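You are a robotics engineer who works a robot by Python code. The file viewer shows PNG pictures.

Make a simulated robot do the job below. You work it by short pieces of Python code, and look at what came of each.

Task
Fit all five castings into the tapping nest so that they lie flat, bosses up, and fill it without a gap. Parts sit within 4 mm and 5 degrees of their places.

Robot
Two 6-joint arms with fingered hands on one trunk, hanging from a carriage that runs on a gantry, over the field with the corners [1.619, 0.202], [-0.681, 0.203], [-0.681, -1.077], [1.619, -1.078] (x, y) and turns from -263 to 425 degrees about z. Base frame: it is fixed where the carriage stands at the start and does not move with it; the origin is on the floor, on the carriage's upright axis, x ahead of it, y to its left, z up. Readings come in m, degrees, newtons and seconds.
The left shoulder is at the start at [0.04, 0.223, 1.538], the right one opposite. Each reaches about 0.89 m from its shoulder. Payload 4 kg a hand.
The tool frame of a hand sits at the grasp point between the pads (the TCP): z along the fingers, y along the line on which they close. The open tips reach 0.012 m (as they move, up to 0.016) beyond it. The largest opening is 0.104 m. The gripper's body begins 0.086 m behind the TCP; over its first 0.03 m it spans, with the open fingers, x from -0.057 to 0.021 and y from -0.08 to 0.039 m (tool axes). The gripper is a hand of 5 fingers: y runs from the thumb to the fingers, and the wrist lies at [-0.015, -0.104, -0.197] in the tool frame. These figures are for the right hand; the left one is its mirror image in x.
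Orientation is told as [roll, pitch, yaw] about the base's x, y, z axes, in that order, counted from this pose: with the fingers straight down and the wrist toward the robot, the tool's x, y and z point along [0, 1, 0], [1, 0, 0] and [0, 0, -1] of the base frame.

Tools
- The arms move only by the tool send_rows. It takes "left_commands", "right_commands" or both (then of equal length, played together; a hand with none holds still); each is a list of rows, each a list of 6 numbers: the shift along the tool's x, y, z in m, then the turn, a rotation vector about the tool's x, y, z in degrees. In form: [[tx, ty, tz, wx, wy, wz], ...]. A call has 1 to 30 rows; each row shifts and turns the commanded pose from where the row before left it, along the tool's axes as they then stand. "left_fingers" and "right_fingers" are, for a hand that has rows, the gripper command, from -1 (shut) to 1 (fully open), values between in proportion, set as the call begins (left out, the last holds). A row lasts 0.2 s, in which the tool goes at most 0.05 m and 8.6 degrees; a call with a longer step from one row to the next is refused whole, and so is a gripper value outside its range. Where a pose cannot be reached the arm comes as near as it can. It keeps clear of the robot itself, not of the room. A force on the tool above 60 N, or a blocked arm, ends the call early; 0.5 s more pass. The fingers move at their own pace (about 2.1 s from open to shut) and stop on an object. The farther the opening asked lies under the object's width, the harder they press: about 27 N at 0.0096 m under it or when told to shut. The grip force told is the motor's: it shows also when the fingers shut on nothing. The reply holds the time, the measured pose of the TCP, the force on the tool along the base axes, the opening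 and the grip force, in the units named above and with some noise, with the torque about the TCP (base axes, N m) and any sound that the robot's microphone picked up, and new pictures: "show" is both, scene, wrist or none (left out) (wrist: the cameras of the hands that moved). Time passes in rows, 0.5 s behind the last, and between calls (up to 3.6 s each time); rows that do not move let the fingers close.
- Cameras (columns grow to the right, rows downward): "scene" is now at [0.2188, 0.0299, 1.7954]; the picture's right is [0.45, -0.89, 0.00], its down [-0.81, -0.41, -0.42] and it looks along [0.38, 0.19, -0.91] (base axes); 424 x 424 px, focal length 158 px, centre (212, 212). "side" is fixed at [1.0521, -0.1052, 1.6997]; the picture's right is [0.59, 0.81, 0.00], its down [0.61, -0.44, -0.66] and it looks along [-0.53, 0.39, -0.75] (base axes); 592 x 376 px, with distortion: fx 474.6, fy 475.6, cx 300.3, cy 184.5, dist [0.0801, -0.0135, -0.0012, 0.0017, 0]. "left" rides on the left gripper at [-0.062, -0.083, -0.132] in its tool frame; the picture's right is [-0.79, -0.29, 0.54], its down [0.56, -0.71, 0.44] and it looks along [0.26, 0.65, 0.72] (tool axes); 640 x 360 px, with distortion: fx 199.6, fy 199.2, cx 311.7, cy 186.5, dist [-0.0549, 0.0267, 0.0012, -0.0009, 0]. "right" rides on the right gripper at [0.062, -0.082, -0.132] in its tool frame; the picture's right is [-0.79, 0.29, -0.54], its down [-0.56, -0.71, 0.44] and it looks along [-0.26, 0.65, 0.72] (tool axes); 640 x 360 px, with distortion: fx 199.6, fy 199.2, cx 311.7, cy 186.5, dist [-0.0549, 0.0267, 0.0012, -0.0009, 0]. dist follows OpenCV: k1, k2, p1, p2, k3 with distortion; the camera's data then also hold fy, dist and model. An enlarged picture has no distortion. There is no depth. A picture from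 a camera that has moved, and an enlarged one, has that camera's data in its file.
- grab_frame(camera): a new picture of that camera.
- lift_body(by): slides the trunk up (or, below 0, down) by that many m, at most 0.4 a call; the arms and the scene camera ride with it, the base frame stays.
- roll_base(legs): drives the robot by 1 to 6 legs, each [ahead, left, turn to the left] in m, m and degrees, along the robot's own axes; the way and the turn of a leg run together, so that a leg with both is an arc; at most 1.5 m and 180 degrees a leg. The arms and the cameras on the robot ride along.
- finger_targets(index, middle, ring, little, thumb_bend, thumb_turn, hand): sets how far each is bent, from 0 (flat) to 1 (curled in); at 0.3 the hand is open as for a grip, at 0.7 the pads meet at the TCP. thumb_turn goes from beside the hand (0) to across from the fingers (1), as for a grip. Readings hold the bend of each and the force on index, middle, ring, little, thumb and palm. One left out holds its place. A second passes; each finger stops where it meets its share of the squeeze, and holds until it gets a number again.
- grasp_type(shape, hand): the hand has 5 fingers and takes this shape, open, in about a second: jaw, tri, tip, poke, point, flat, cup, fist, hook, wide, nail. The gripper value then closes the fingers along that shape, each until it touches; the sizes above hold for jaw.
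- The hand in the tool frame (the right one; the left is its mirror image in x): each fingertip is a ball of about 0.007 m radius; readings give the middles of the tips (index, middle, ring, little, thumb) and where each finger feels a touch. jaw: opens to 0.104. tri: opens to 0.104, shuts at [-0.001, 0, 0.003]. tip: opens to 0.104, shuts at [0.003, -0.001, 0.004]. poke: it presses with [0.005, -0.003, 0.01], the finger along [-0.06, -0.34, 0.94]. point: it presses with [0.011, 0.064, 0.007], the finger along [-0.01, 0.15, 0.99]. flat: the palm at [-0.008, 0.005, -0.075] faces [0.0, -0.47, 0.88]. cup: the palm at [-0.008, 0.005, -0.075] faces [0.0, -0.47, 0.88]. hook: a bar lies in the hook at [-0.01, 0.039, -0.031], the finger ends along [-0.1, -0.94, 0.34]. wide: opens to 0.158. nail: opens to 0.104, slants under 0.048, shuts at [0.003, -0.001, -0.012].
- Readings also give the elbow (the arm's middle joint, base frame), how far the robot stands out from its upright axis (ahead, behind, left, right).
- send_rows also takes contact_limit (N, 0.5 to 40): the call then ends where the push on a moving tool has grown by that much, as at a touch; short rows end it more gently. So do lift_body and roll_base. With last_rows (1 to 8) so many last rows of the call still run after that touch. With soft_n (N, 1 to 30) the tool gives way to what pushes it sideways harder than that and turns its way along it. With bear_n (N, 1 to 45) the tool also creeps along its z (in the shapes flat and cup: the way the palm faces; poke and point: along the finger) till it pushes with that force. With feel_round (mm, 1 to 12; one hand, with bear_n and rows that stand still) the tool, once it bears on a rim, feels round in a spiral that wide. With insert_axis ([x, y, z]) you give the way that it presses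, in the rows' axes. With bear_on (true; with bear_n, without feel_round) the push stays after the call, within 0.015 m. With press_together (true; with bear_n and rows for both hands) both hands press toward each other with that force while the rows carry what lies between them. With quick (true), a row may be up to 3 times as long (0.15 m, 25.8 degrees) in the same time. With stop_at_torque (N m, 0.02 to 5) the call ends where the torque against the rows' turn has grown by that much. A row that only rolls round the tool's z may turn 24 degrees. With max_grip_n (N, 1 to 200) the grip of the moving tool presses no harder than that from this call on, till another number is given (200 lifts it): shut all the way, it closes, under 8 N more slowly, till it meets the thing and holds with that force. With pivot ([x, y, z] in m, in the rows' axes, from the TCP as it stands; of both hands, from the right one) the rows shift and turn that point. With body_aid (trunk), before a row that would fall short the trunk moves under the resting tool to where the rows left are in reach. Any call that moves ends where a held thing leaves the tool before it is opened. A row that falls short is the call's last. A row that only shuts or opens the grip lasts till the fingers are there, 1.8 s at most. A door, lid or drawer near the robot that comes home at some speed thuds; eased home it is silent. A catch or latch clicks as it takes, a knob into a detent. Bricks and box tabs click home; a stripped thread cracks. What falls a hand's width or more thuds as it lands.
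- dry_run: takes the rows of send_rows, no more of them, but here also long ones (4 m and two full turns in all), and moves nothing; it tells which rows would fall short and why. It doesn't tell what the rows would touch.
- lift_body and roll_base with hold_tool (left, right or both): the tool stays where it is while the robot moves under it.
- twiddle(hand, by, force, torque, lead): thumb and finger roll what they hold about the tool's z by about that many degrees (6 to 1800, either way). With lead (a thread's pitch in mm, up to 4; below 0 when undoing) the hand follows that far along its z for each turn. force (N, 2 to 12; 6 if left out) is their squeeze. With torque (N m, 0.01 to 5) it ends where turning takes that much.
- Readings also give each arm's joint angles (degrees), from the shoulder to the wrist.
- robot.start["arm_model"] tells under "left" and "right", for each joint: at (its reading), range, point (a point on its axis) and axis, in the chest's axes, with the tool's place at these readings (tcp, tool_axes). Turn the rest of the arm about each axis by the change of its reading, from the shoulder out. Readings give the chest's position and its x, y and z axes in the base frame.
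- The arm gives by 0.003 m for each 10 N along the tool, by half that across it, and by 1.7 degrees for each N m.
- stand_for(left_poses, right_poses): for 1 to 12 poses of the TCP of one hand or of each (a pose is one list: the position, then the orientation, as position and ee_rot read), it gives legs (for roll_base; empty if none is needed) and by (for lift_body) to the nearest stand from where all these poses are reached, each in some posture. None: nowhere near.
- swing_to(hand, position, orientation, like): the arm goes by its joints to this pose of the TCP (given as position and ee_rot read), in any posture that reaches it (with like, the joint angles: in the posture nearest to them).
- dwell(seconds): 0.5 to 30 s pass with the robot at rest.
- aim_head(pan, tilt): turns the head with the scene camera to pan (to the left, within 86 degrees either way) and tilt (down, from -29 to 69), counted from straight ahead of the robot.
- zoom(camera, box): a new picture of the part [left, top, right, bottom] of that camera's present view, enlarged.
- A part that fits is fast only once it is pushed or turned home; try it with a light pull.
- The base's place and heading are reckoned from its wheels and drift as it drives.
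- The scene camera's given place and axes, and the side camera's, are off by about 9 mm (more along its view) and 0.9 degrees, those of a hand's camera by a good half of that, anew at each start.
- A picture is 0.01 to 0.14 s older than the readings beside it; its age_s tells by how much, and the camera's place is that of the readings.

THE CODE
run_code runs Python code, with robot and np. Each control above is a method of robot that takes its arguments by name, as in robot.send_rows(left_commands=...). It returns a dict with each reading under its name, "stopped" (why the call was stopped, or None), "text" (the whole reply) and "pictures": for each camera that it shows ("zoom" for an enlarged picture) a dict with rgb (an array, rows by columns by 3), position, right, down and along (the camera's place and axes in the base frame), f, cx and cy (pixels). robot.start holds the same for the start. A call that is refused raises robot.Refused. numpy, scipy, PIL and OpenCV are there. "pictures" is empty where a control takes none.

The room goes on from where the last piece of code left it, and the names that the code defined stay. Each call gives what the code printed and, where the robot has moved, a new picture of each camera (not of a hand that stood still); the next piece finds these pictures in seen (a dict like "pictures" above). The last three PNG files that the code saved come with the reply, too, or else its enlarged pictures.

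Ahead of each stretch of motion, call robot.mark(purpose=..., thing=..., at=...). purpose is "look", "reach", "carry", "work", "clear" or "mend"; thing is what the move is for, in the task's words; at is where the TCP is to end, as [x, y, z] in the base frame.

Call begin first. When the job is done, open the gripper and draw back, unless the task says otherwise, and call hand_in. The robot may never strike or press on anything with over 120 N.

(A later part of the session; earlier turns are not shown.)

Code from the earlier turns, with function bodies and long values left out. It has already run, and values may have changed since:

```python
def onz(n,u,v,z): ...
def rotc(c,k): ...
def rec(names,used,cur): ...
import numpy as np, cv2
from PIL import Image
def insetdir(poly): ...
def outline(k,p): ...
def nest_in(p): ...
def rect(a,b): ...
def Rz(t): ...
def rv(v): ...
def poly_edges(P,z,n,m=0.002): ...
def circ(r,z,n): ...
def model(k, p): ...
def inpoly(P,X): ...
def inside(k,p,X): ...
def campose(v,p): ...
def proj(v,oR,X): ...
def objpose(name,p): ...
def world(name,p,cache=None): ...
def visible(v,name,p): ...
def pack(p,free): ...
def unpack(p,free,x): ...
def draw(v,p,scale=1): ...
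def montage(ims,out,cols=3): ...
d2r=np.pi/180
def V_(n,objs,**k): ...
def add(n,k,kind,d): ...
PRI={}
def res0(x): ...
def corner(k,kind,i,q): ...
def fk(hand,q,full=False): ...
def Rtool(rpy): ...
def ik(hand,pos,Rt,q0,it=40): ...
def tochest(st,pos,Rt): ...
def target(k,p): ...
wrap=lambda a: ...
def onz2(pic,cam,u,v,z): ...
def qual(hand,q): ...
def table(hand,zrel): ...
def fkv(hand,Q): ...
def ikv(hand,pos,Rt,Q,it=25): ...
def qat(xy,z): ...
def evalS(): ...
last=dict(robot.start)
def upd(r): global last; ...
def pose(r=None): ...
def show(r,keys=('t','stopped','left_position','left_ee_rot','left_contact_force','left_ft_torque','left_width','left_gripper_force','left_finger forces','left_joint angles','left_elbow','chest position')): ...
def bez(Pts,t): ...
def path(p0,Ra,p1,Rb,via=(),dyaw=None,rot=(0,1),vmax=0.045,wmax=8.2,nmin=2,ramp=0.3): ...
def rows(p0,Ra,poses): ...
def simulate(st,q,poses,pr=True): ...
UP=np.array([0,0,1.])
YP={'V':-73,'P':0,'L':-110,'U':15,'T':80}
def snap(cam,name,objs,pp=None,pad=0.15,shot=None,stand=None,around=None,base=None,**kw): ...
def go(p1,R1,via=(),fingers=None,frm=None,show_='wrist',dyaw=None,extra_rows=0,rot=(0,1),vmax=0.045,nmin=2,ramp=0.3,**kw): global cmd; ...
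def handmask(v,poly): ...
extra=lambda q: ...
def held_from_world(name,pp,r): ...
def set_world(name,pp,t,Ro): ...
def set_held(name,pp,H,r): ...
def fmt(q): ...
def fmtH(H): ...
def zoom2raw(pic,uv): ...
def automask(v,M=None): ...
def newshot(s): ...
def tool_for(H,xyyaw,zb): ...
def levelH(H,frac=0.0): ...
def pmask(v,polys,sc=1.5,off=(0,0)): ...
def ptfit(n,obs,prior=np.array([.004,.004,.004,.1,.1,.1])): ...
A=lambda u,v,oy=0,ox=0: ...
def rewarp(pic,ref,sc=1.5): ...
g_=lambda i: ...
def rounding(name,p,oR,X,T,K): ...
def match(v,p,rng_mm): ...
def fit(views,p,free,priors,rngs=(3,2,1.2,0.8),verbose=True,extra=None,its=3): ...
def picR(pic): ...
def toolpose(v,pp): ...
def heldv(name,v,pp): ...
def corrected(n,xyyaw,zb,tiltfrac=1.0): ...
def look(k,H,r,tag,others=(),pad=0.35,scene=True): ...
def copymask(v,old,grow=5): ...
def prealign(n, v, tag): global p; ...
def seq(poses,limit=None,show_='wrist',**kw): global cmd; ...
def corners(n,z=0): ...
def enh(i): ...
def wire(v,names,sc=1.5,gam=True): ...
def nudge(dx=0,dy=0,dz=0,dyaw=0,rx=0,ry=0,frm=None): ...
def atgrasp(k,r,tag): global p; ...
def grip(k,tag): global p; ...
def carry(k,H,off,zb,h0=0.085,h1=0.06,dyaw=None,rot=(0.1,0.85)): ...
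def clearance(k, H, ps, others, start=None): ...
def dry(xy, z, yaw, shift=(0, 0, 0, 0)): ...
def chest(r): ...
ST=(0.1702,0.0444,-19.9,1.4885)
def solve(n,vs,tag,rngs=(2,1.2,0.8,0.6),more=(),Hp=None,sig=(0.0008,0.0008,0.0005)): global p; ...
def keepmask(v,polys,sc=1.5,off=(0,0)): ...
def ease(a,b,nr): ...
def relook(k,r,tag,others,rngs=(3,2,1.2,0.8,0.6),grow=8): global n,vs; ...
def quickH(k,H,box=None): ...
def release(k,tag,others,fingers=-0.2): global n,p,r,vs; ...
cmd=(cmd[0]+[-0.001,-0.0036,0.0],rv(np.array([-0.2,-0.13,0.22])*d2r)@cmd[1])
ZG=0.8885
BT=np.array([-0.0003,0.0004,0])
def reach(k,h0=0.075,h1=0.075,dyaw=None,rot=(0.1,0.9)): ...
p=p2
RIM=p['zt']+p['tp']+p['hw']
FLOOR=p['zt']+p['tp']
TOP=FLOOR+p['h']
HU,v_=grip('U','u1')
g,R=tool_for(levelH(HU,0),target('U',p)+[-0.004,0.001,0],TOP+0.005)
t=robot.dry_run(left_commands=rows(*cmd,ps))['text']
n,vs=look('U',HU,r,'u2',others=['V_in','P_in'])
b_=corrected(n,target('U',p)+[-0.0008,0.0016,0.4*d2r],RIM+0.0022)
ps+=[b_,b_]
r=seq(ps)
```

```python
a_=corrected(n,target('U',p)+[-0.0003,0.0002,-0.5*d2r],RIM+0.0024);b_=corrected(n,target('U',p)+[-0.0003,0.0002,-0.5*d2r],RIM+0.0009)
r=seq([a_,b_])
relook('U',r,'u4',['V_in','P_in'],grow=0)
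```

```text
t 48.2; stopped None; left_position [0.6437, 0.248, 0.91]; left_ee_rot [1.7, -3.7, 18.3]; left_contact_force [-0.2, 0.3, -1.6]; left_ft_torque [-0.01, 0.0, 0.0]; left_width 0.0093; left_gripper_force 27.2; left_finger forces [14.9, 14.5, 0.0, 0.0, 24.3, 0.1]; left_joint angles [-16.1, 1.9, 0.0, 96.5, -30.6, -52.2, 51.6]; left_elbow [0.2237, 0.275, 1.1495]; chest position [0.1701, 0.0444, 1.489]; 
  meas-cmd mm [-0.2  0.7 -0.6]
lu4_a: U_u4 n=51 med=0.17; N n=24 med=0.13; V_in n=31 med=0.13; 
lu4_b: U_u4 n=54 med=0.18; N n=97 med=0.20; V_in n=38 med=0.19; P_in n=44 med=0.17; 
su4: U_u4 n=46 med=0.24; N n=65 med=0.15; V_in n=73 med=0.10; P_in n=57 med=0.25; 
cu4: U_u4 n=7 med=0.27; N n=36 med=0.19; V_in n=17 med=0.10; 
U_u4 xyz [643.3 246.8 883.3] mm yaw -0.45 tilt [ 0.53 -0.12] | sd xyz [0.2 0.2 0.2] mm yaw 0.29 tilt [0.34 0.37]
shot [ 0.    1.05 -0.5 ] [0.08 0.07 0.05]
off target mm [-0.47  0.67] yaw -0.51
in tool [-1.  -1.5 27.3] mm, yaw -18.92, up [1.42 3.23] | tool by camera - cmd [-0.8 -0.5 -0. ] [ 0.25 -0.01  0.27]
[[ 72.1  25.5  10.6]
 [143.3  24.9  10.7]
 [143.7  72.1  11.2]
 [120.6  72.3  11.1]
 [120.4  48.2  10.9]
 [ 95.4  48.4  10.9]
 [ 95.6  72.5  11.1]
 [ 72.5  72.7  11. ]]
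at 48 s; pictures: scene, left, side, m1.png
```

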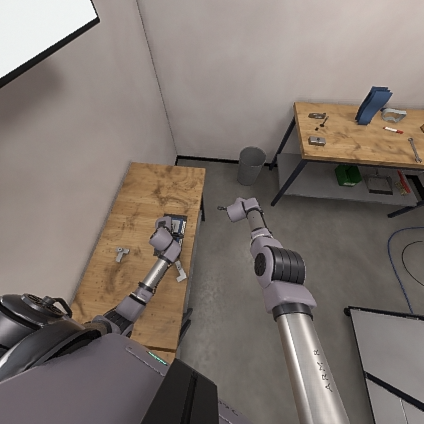

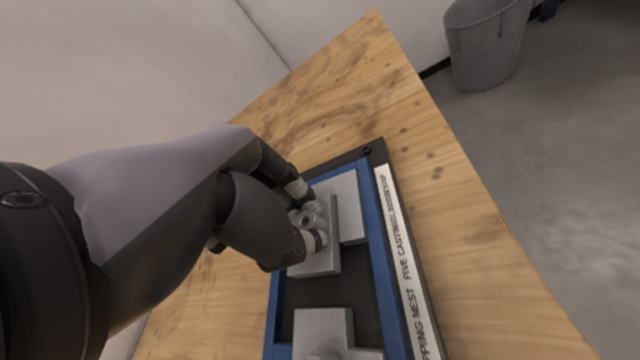

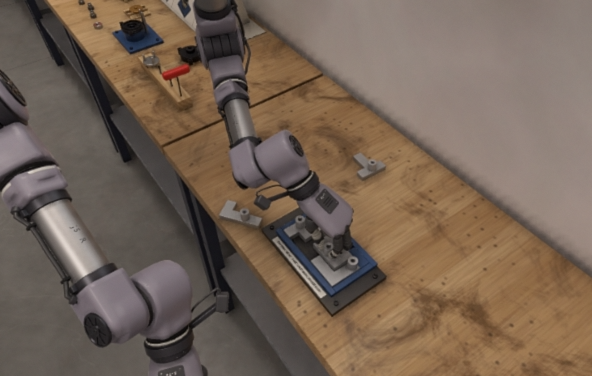

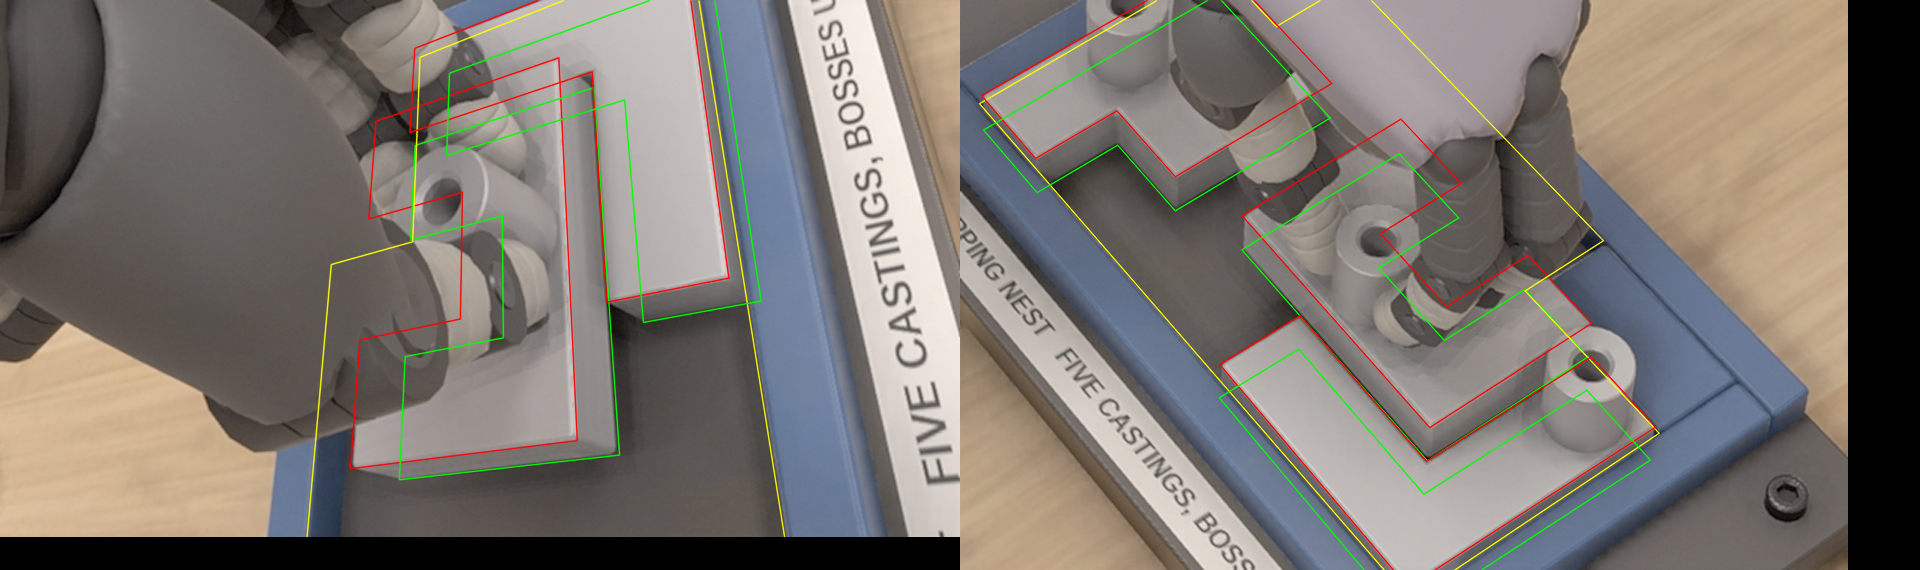

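```python
r=seq([nudge(0.1,-0.6,-0.3),nudge(0.2,-0.65,-3.5,0,-0.2),nudge(0.5,-0.65,-7.5,0.1,-0.3),nudge(0.8,-0.65,-10.3,0.2,-0.4)],limit=4)
relook('U',r,'u5',['V_in','P_in'],grow=3)
```

```text
t 49.4; stopped None; left_position [0.6434, 0.2479, 0.9004]; left_ee_rot [1.3, -3.4, 18.5]; left_contact_force [0.2, 0.2, -1.0]; left_ft_torque [0.01, 0.04, 0.02]; left_width 0.0093; left_gripper_force 27.1; left_finger forces [15.0, 14.7, 0.1, 0.0, 24.3, 0.0]; left_joint angles [-15.8, 2.2, 0.0, 94.3, -30.7, -50.4, 53.0]; left_elbow [0.2263, 0.2717, 1.1459]; chest position [0.1701, 0.0444, 1.489]; 
  meas-cmd mm [-1.3  1.2  0.1]
lu5_a: U_u5 n=53 med=0.16; N n=23 med=0.25; V_in n=29 med=0.14; 
lu5_b: U_u5 n=55 med=0.23; N n=96 med=0.20; V_in n=38 med=0.12; P_in n=42 med=0.20; 
su5: U_u5 n=37 med=0.19; N n=65 med=0.17; V_in n=74 med=0.17; P_in n=49 med=0.25; 
cu5: U_u5 n=4 med=0.39; N n=32 med=0.15; V_in n=15 med=0.09; 
U_u5 xyz [643.9 246.3 873.2] mm yaw -0.52 tilt [-0.18 -0.09] | sd xyz [0.1 0.2 0.2] mm yaw 0.29 tilt [0.34 0.34]
shot [-0.23 -0.63  0.03] [-0.06  0.01  0.03]
off target mm [0.12 0.12] yaw -0.57
in tool [-1.2 -1.7 27. ] mm, yaw -18.95, up [1.47 3.28] | tool by camera - cmd [-0.9  0.1  0. ] [ 0.01 -0.    0.03]
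[[ 72.7  25.    0.7]
 [143.9  24.3   0.8]
 [144.4  71.5   0.7]
 [121.3  71.7   0.6]
 [121.   47.6   0.7]
 [ 96.   47.9   0.7]
 [ 96.2  71.9   0.6]
 [ 73.1  72.2   0.5]]
at 49 s; pictures: scene, left, side, m1.png
```

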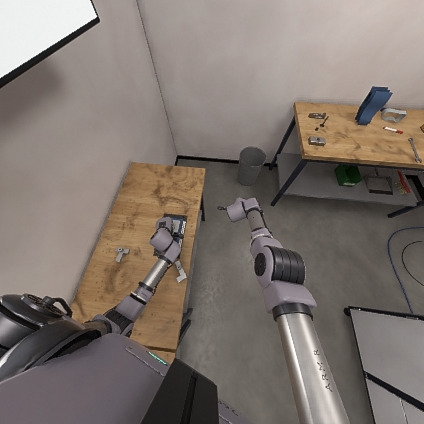

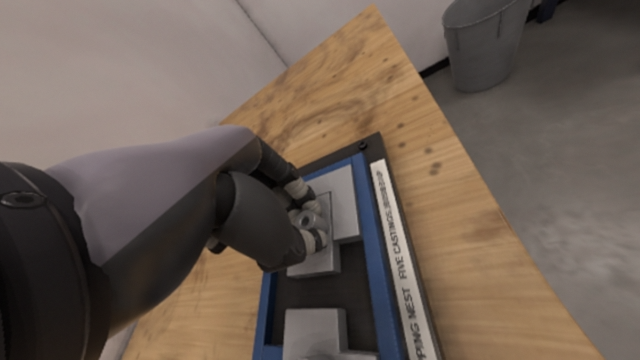

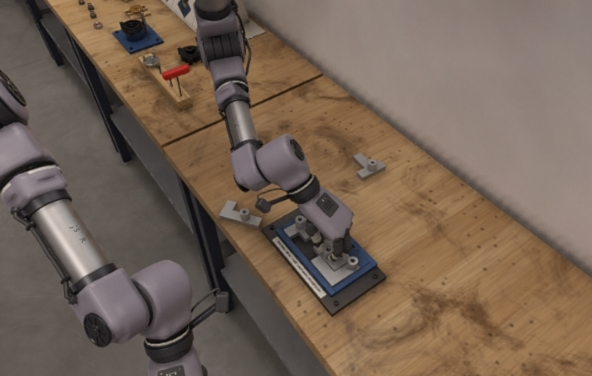

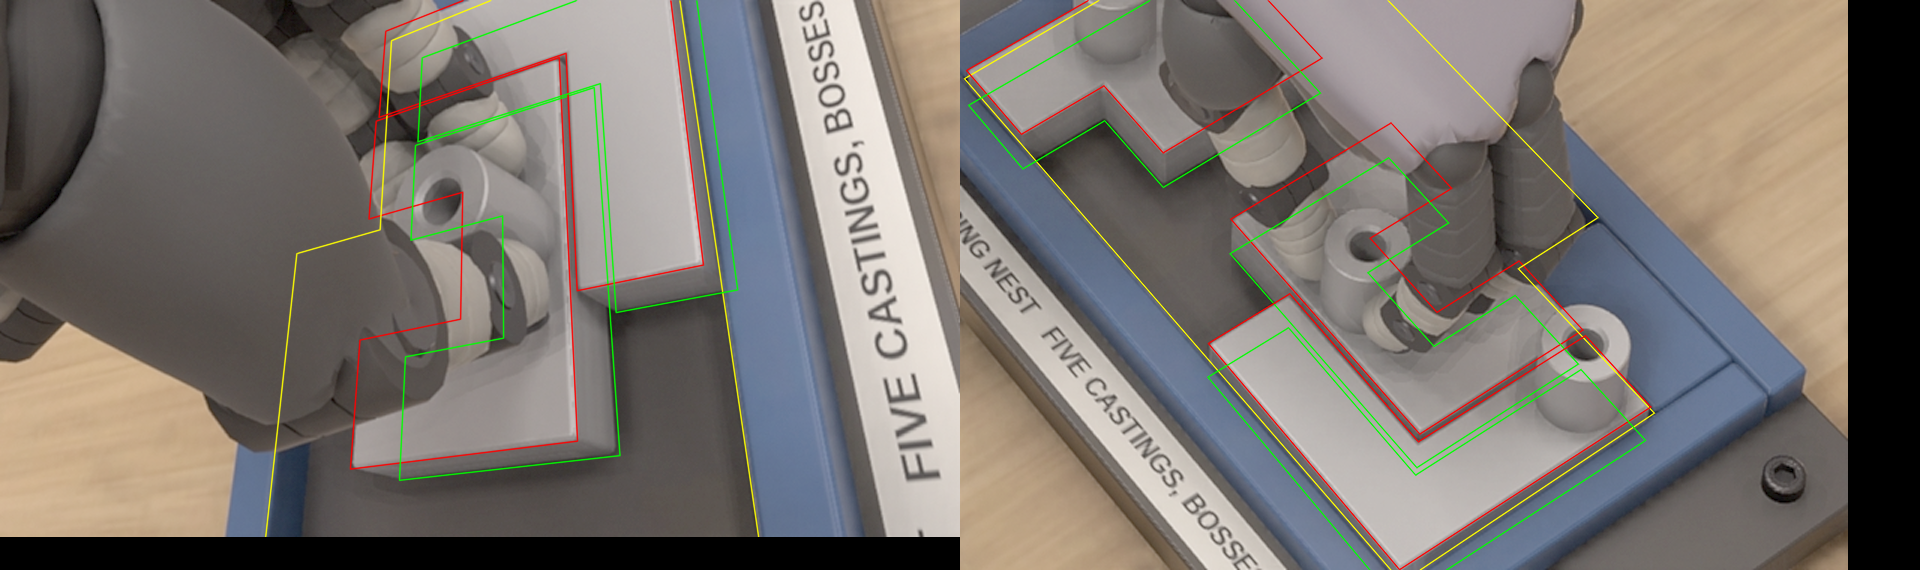

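```python
robot.mark(purpose='clear',thing='U-shaped casting',at=[float(a) for a in cmd[0]])
release('U','u6',['V_in','P_in'],fingers=-0.44)
print(r['left_fingertips'])
```

```text
t 51.0; stopped None; left_position [0.643, 0.2479, 0.9003]; left_ee_rot [1.3, -3.5, 18.4]; left_contact_force [-0.9, -0.8, -0.1]; left_ft_torque [0.03, -0.04, 0.03]; left_width 0.0291; left_gripper_force 0.0; left_finger forces [0.0, 1.0, 0.1, 0.0, 0.1, 0.1]; left_joint angles [-15.8, 2.2, 0.0, 94.3, -30.8, -50.3, 53.0]; left_elbow [0.2263, 0.2717, 1.1459]; chest position [0.17, 0.0444, 1.489]; 
lu6_a: U_in n=48 med=0.20; N n=20 med=0.14; V_in n=28 med=0.12; 
lu6_b: U_in n=52 med=0.26; N n=89 med=0.23; V_in n=36 med=0.13; P_in n=41 med=0.23; 
su6: U_in n=13 med=0.31; N n=61 med=0.17; V_in n=72 med=0.14; P_in n=41 med=0.25; 
cu6: U_in n=1 med=0.43; N n=31 med=0.18; V_in n=11 med=0.09; 
[ 0.0477  0.2269 -0.6612]
[[ 72.6  25.2  -0. ]
 [143.8  24.4  -0. ]
 [144.3  71.5  -0. ]
 [121.2  71.8  -0. ]
 [121.   47.7  -0. ]
 [ 96.   48.   -0. ]
 [ 96.2  72.1  -0. ]
 [ 73.1  72.3  -0. ]]
tool by camera - cmd [-1.2  0.1 -0.2] [ 0.07 -0.07  0.03]
[[-0.0068, 0.0215, 0.0041], [0.0088, 0.0205, 0.0043], [0.0262, -0.0068, -0.0558], [0.0421, -0.01, -0.0615], [-0.0003, -0.0222, 0.0033]]
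at 51 s; pictures: scene, left, side, m1.png
```

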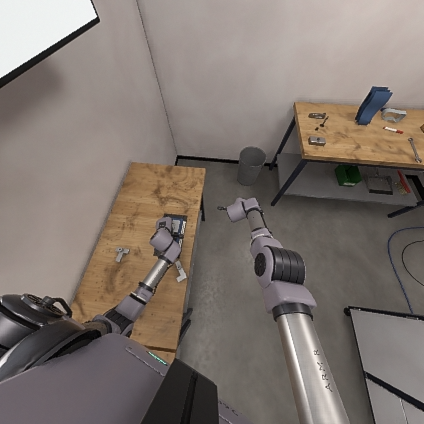

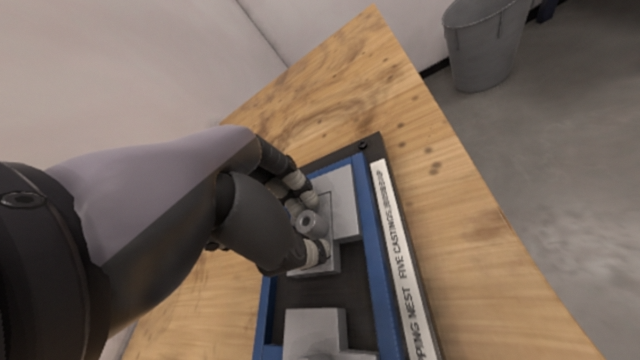

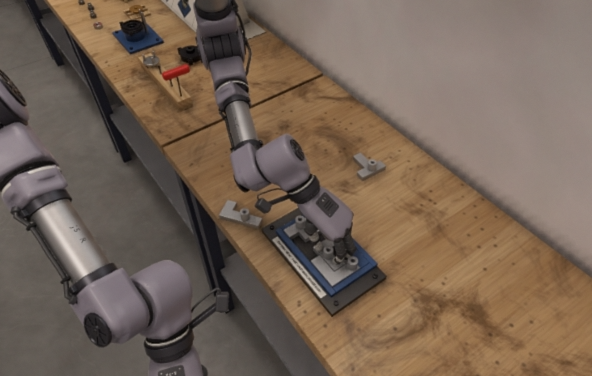

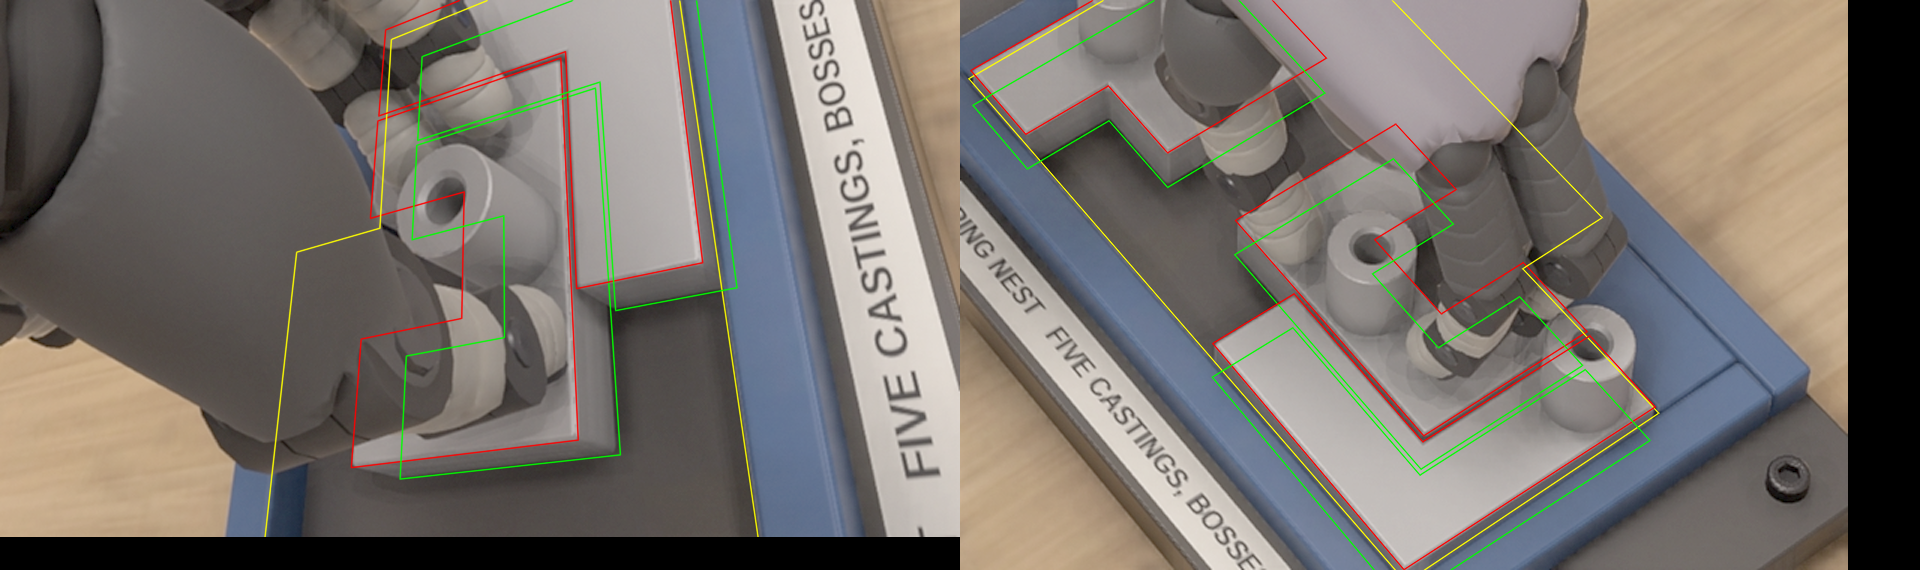

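```python
cmd=(cmd[0]+[-0.0008,0.0001,0.0],cmd[1])
YP['L']=-84
print([dry(target('L',p),z,y) for z in (0.899,0.94) for y in (55,66)])
R=Rtool([0,0,YP['L']]);g=np.r_[p['L'][:2],ZG+0.0005]-R@BT
s0_=(cmd[0]+[-0.001,-0.0004,0.008],cmd[1]);s1_=(cmd[0]+[-0.0015,-0.0006,0.026],cmd[1]);e1=g+0.026*UP
mid=path(*s1_,e1,R,via=[s1_[0]+0.04*UP,e1+0.055*UP],dyaw=-102,rot=(0.03,0.93),ramp=0.7)
ps=[s0_,s1_]+mid+[(g+0.011*UP,R),(g+0.003*UP,R),(g,R)]
print(len(ps),[tuple(int(b) for b in (a[0]*1000).round(0)) for a in ps]);simulate(ST,np.array(last['left_joint angles']),ps)
print(robot.dry_run(left_commands=rows(*cmd,ps))['text'])
```

```text
['ok', 'ok', 'ok', 'ok']
19 [(643, 246, 908), (642, 246, 926), (631, 242, 941), (615, 234, 949), (599, 228, 952), (586, 222, 954), (572, 217, 956), (560, 211, 956), (547, 206, 956), (534, 201, 956), (522, 195, 955), (508, 190, 953), (494, 184, 950), (479, 177, 945), (462, 170, 935), (451, 165, 915), (451, 165, 900), (451, 165, 892), (451, 165, 889)]
sigma 0.083 margin 18 maxy 0.379 maxstep 9 [-32.   9.   0. 116.  42. -68. -69.] elbow [0.16 0.34 1.18]
every row is in reach
left fingertips at the last pose, as now bent (base frame): [[0.447, 0.143, 0.885], [0.464, 0.146, 0.885], [0.477, 0.175, 0.945], [0.493, 0.18, 0.951], [0.449, 0.188, 0.886]]
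at 51 s; pictures: scene, side
```

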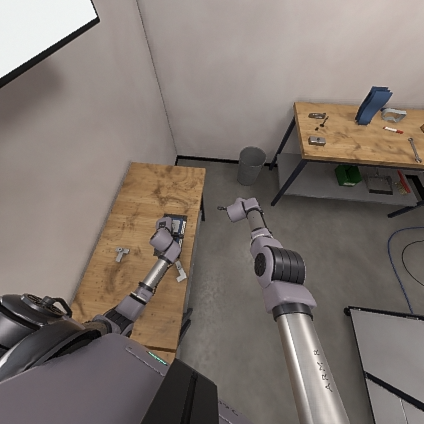

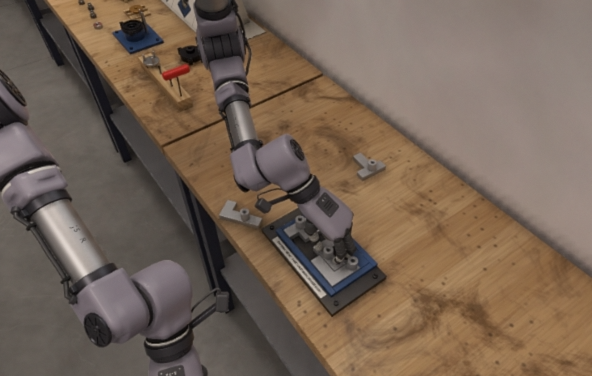

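```python
robot.mark(purpose='reach',thing='L-shaped casting',at=[float(a) for a in g])
r=seq(ps)
vlg=atgrasp('L',r,'l0')
newshot('l0c');PRI['l0c_r']=(0,0.03*d2r);ob=['V_in','P_in','U_in','N']
vN=[snap('side','sl0_V',ob,around=['V_in','U_in'],pad=0.05),snap('side','sl0_P',ob,around=['P_in']),snap('scene','cl0_N',ob,around=['N'],shot='l0c',pad=0)]
montage([draw(v,p,1.5) for v in [vlg]+vN],'m1.png',2)
```

```text
t 55.1; stopped None; left_position [0.4512, 0.1637, 0.8879]; left_ee_rot [-0.2, 0.0, -84.0]; left_contact_force [-0.4, 0.9, -0.3]; left_ft_torque [0.0, 0.01, 0.02]; left_width 0.0292; left_gripper_force 0.0; left_finger forces [0.1, 0.0, 0.0, 0.0, 0.0, 0.1]; left_joint angles [-31.3, 8.7, 0.0, 115.8, 42.0, -67.9, -68.8]; left_elbow [0.159, 0.3395, 1.1812]; chest position [0.1701, 0.0445, 1.489]; 
  meas-cmd mm [-0.1 -1.7 -1.1]
ll0: L n=76 med=0.14; 
in tool [-1.2 -0.1 28.8] mm, yaw 119.46, up [-0.23  0.12] tool by camera - cmd [ 1.1 -0.3  0.1]
at 55 s; pictures: scene, left, side, m1.png
```

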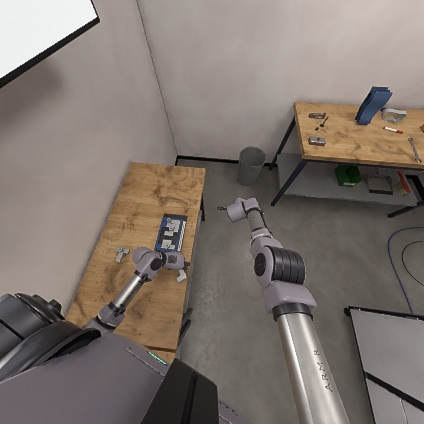

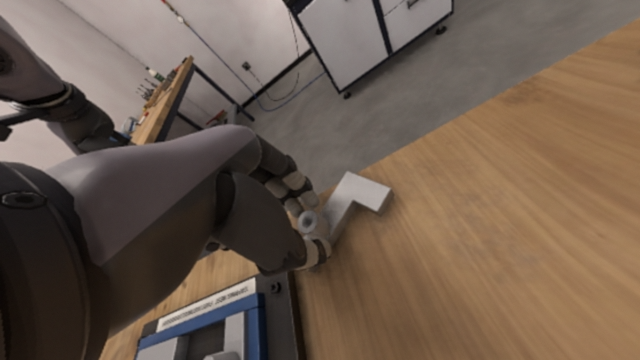

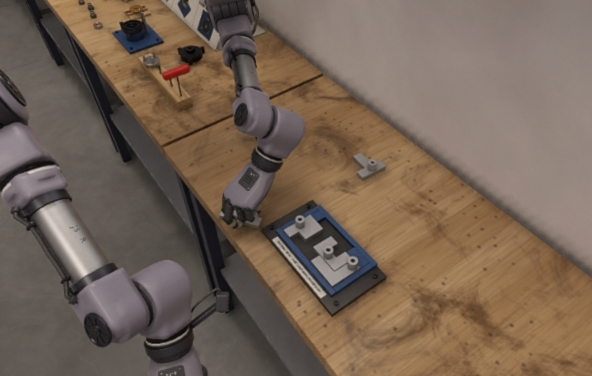

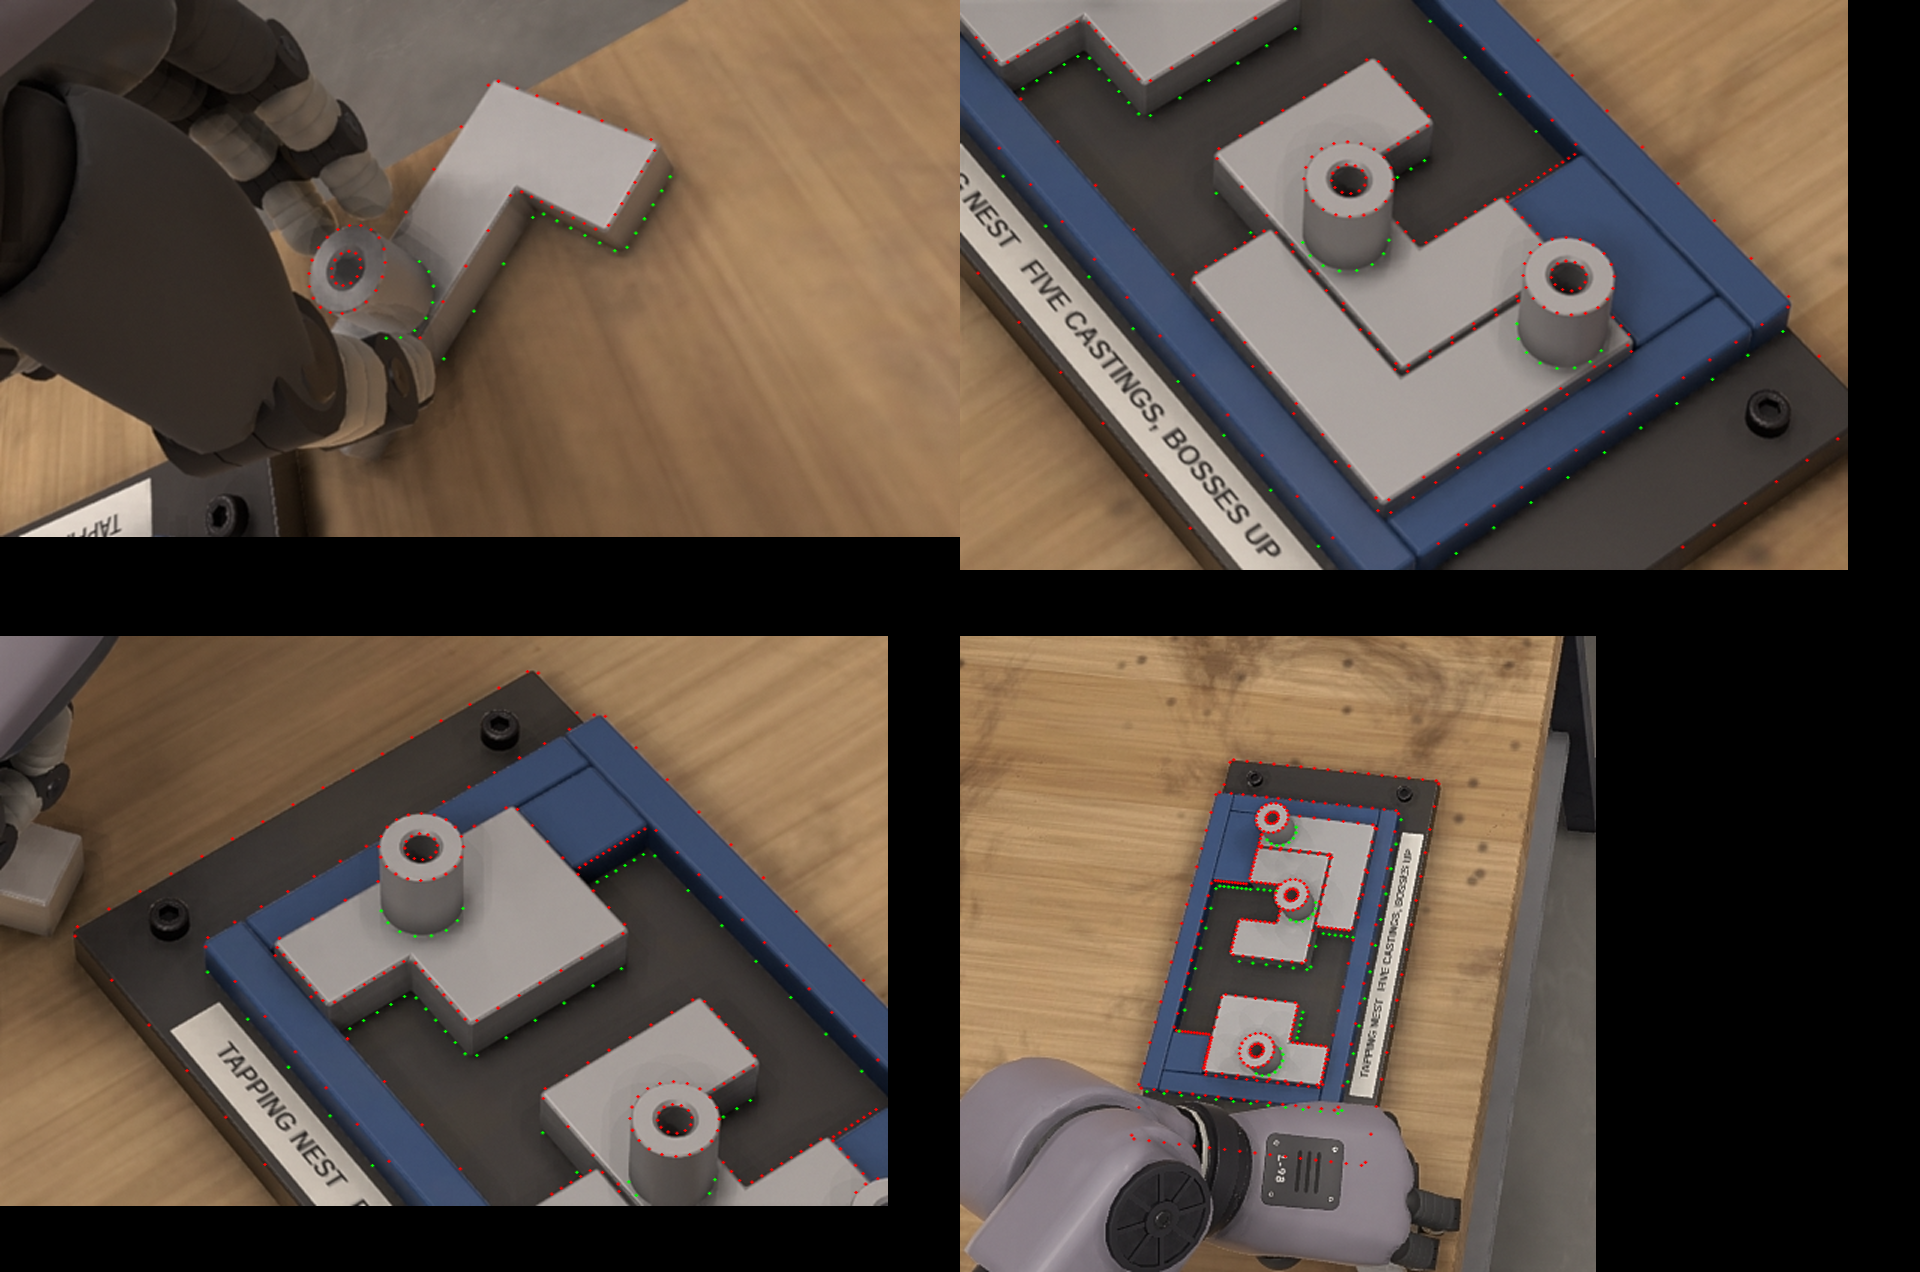

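```python
pmask(vN[2],[[(960,1050),(1140,1085),(1420,1100),(1480,1272),(960,1272)]],off=(960,636))
p,SD=fit(vN,p,['V_in','P_in','U_in','l0c_t'],PRI,rngs=(1.2,0.8,0.6))
for k in 'VPU': print(k,(p[k+'_in']-target(k,p))*[1000,1000,1/d2r]);print(corners(k+'_in')[:,:2].T)
HL,v_=grip('L','l1')
g,R=tool_for(levelH(HL,0),target('L',p)+[0,0.006,0],TOP+0.008)
ps=path(*cmd,g,R,via=[cmd[0]+0.06*UP,cmd[0]+0.085*UP,g+[-0.01,0.012,0.05],g+[0,0.004,0.04]],dyaw=144,rot=(0.1,0.85),ramp=0.2,vmax=0.04)
ps=ps[:-1]+[((ps[-2][0]*0.25+ps[-1][0]*0.75),R),ps[-1],ps[-1]];print(len(ps),[tuple(int(b) for b in (a[0]*1000).round(0)) for a in ps]);clearance('L',HL,ps,['N','V_in','P_in','U_in'])
simulate(ST,np.array(last['left_joint angles']),ps);print(robot.dry_run(left_commands=rows(*cmd,ps))['text'])
Image.fromarray(draw(v_,p,1.5)).save('m1.png')
```

```text
sl0_V: V_in n=77 med=0.10; P_in n=43 med=0.29; U_in n=92 med=0.11; N n=90 med=0.23; 
sl0_P: V_in n=10 med=0.06; P_in n=98 med=0.21; U_in n=79 med=0.10; N n=109 med=0.14; 
cl0_N: V_in n=83 med=0.10; P_in n=93 med=0.11; U_in n=107 med=0.19; N n=175 med=0.28; 
V [ 0.6311 -0.5304 -0.6857]
[[167.9 168.7 145.6 145.   96.9  96.6]
 [ -0.2  71.   71.3  23.2  23.8   0.7]]
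P [ 0.2401 -0.5763 -0.3472]
[[ 0.5 23.6 23.8 47.8 48.1  0.9]
 [-0.  -0.2 23.9 23.7 70.9 71.2]]
U [ 0.1831  0.3209 -0.6856]
[[ 72.7 143.9 144.5 121.4 121.1  96.1  96.4  73.3]
 [ 25.3  24.4  71.6  71.9  47.8  48.1  72.2  72.5]]
t 56.4; stopped None; left_position [0.4512, 0.1636, 0.8877]; left_ee_rot [-0.2, 0.0, -84.0]; left_contact_force [0.1, -0.7, -0.3]; left_ft_torque [-0.05, 0.0, -0.01]; left_width 0.0116; left_gripper_force 17.6; left_finger forces [5.7, 4.0, 0.1, 0.0, 9.2, 0.1]; left_joint angles [-31.3, 8.7, 0.0, 115.7, 42.0, -67.9, -68.7]; left_elbow [0.159, 0.3395, 1.1812]; chest position [0.1701, 0.0444, 1.489]; 
[[-0.007, 0.0148, 0.0039], [0.0103, 0.0084, 0.0042], [0.0262, -0.0068, -0.0558], [0.0418, -0.0091, -0.0632], [0.0002, -0.0133, 0.0031]] [[-0.0047, 0.01, 0.0035], [0.0056, 0.0063, 0.0048], None, None, [0.0005, -0.0085, 0.0028]]
ll1: L_l1 n=67 med=0.14; 
in tool [-1.4  1.7 28.6] mm, yaw 117.74, up [-0.29  0.16]
25 [(451, 165, 897), (453, 167, 917), (456, 170, 929), (461, 176, 939), (468, 183, 946), (474, 190, 951), (481, 197, 954), (487, 203, 957), (493, 210, 959), (499, 216, 961), (505, 223, 962), (512, 229, 963), (518, 235, 964), (524, 242, 964), (531, 248, 965), (538, 255, 965), (545, 262, 964), (553, 269, 963), (561, 277, 962), (571, 286, 959), (586, 298, 950), (593, 300, 931), (593, 300, 925), (594, 299, 923), (594, 299, 923)]
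clearance mm [99, 99, 99, 99, 99, 99, 99, 99, 99, 99, 50, 50, 47, 26, 26, 27, 26, 26, 46, 43, 15, 15, 9, 7, 7]
sigma 0.085 margin 15 maxy 0.361 maxstep 9 [-16.   2.   0.  99. -36. -80.  88.] elbow [0.23 0.27 1.15]
every row is in reach
left fingertips at the last pose, as now bent (base frame): [[0.607, 0.309, 0.919], [0.589, 0.312, 0.919], [0.568, 0.305, 0.979], [0.553, 0.311, 0.986], [0.588, 0.287, 0.92]]
at 56 s; pictures: scene, left, side, m1.png
```

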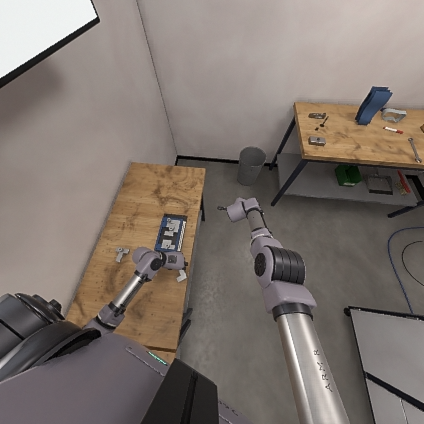

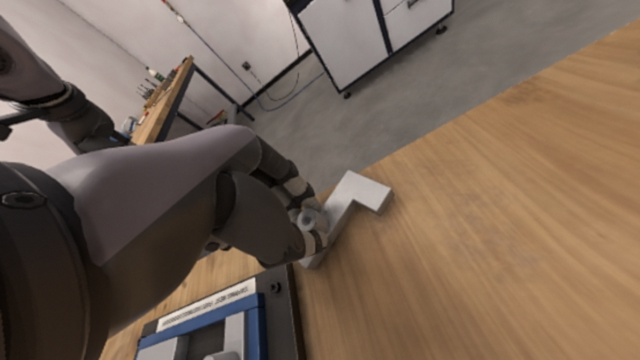

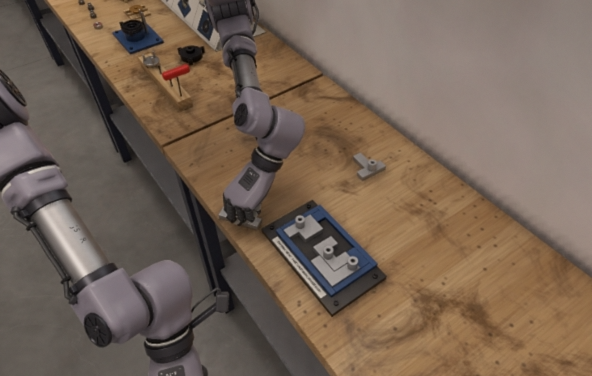

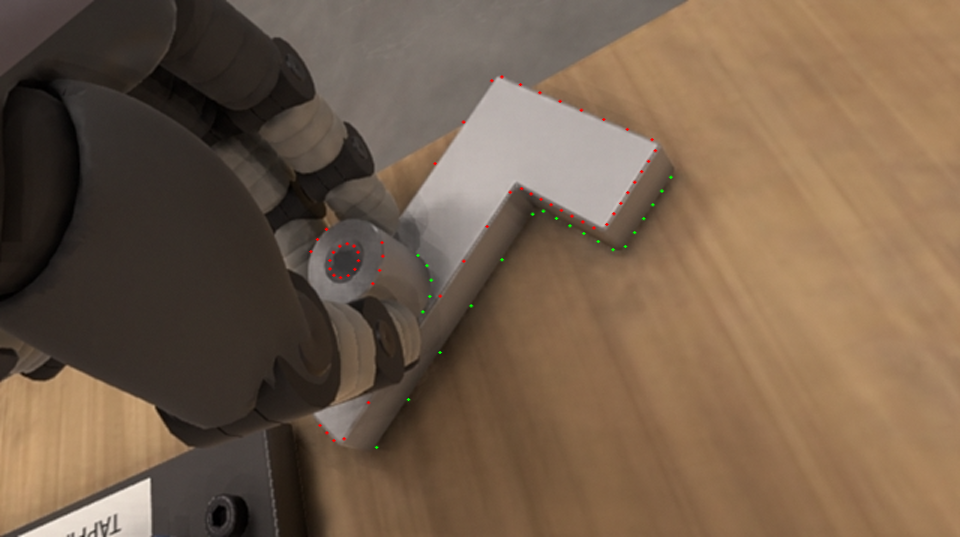

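```python
robot.mark(purpose='carry',thing='L-shaped casting',at=[float(a) for a in (*target('L',p)[:2],FLOOR+0.028)])
r=seq([(cmd[0]+0.001*UP,cmd[1])]+ps)
n,vs=look('L',HL,r,'l2',others=['V_in','P_in','U_in'],pad=0.25)
prealign(n,vs[:2],'l2')
montage([draw(v,p,1.5) for v in vs],'m1.png',2)
```

```text
t 62.0; stopped None; left_position [0.5929, 0.2997, 0.9227]; left_ee_rot [0.1, -0.3, 62.2]; left_contact_force [0.5, 0.8, -1.7]; left_ft_torque [0.0, 0.04, 0.04]; left_width 0.0073; left_gripper_force 26.6; left_finger forces [17.3, 16.4, 0.0, 0.0, 26.5, 0.0]; left_joint angles [-15.9, 1.6, 0.0, 99.0, -35.9, -80.1, 88.0]; left_elbow [0.2248, 0.271, 1.1471]; chest position [0.17, 0.0444, 1.489]; 
  meas-cmd mm [-0.6  0.4 -0.6]
at 62 s; pictures: scene, left, side, m1.png
```

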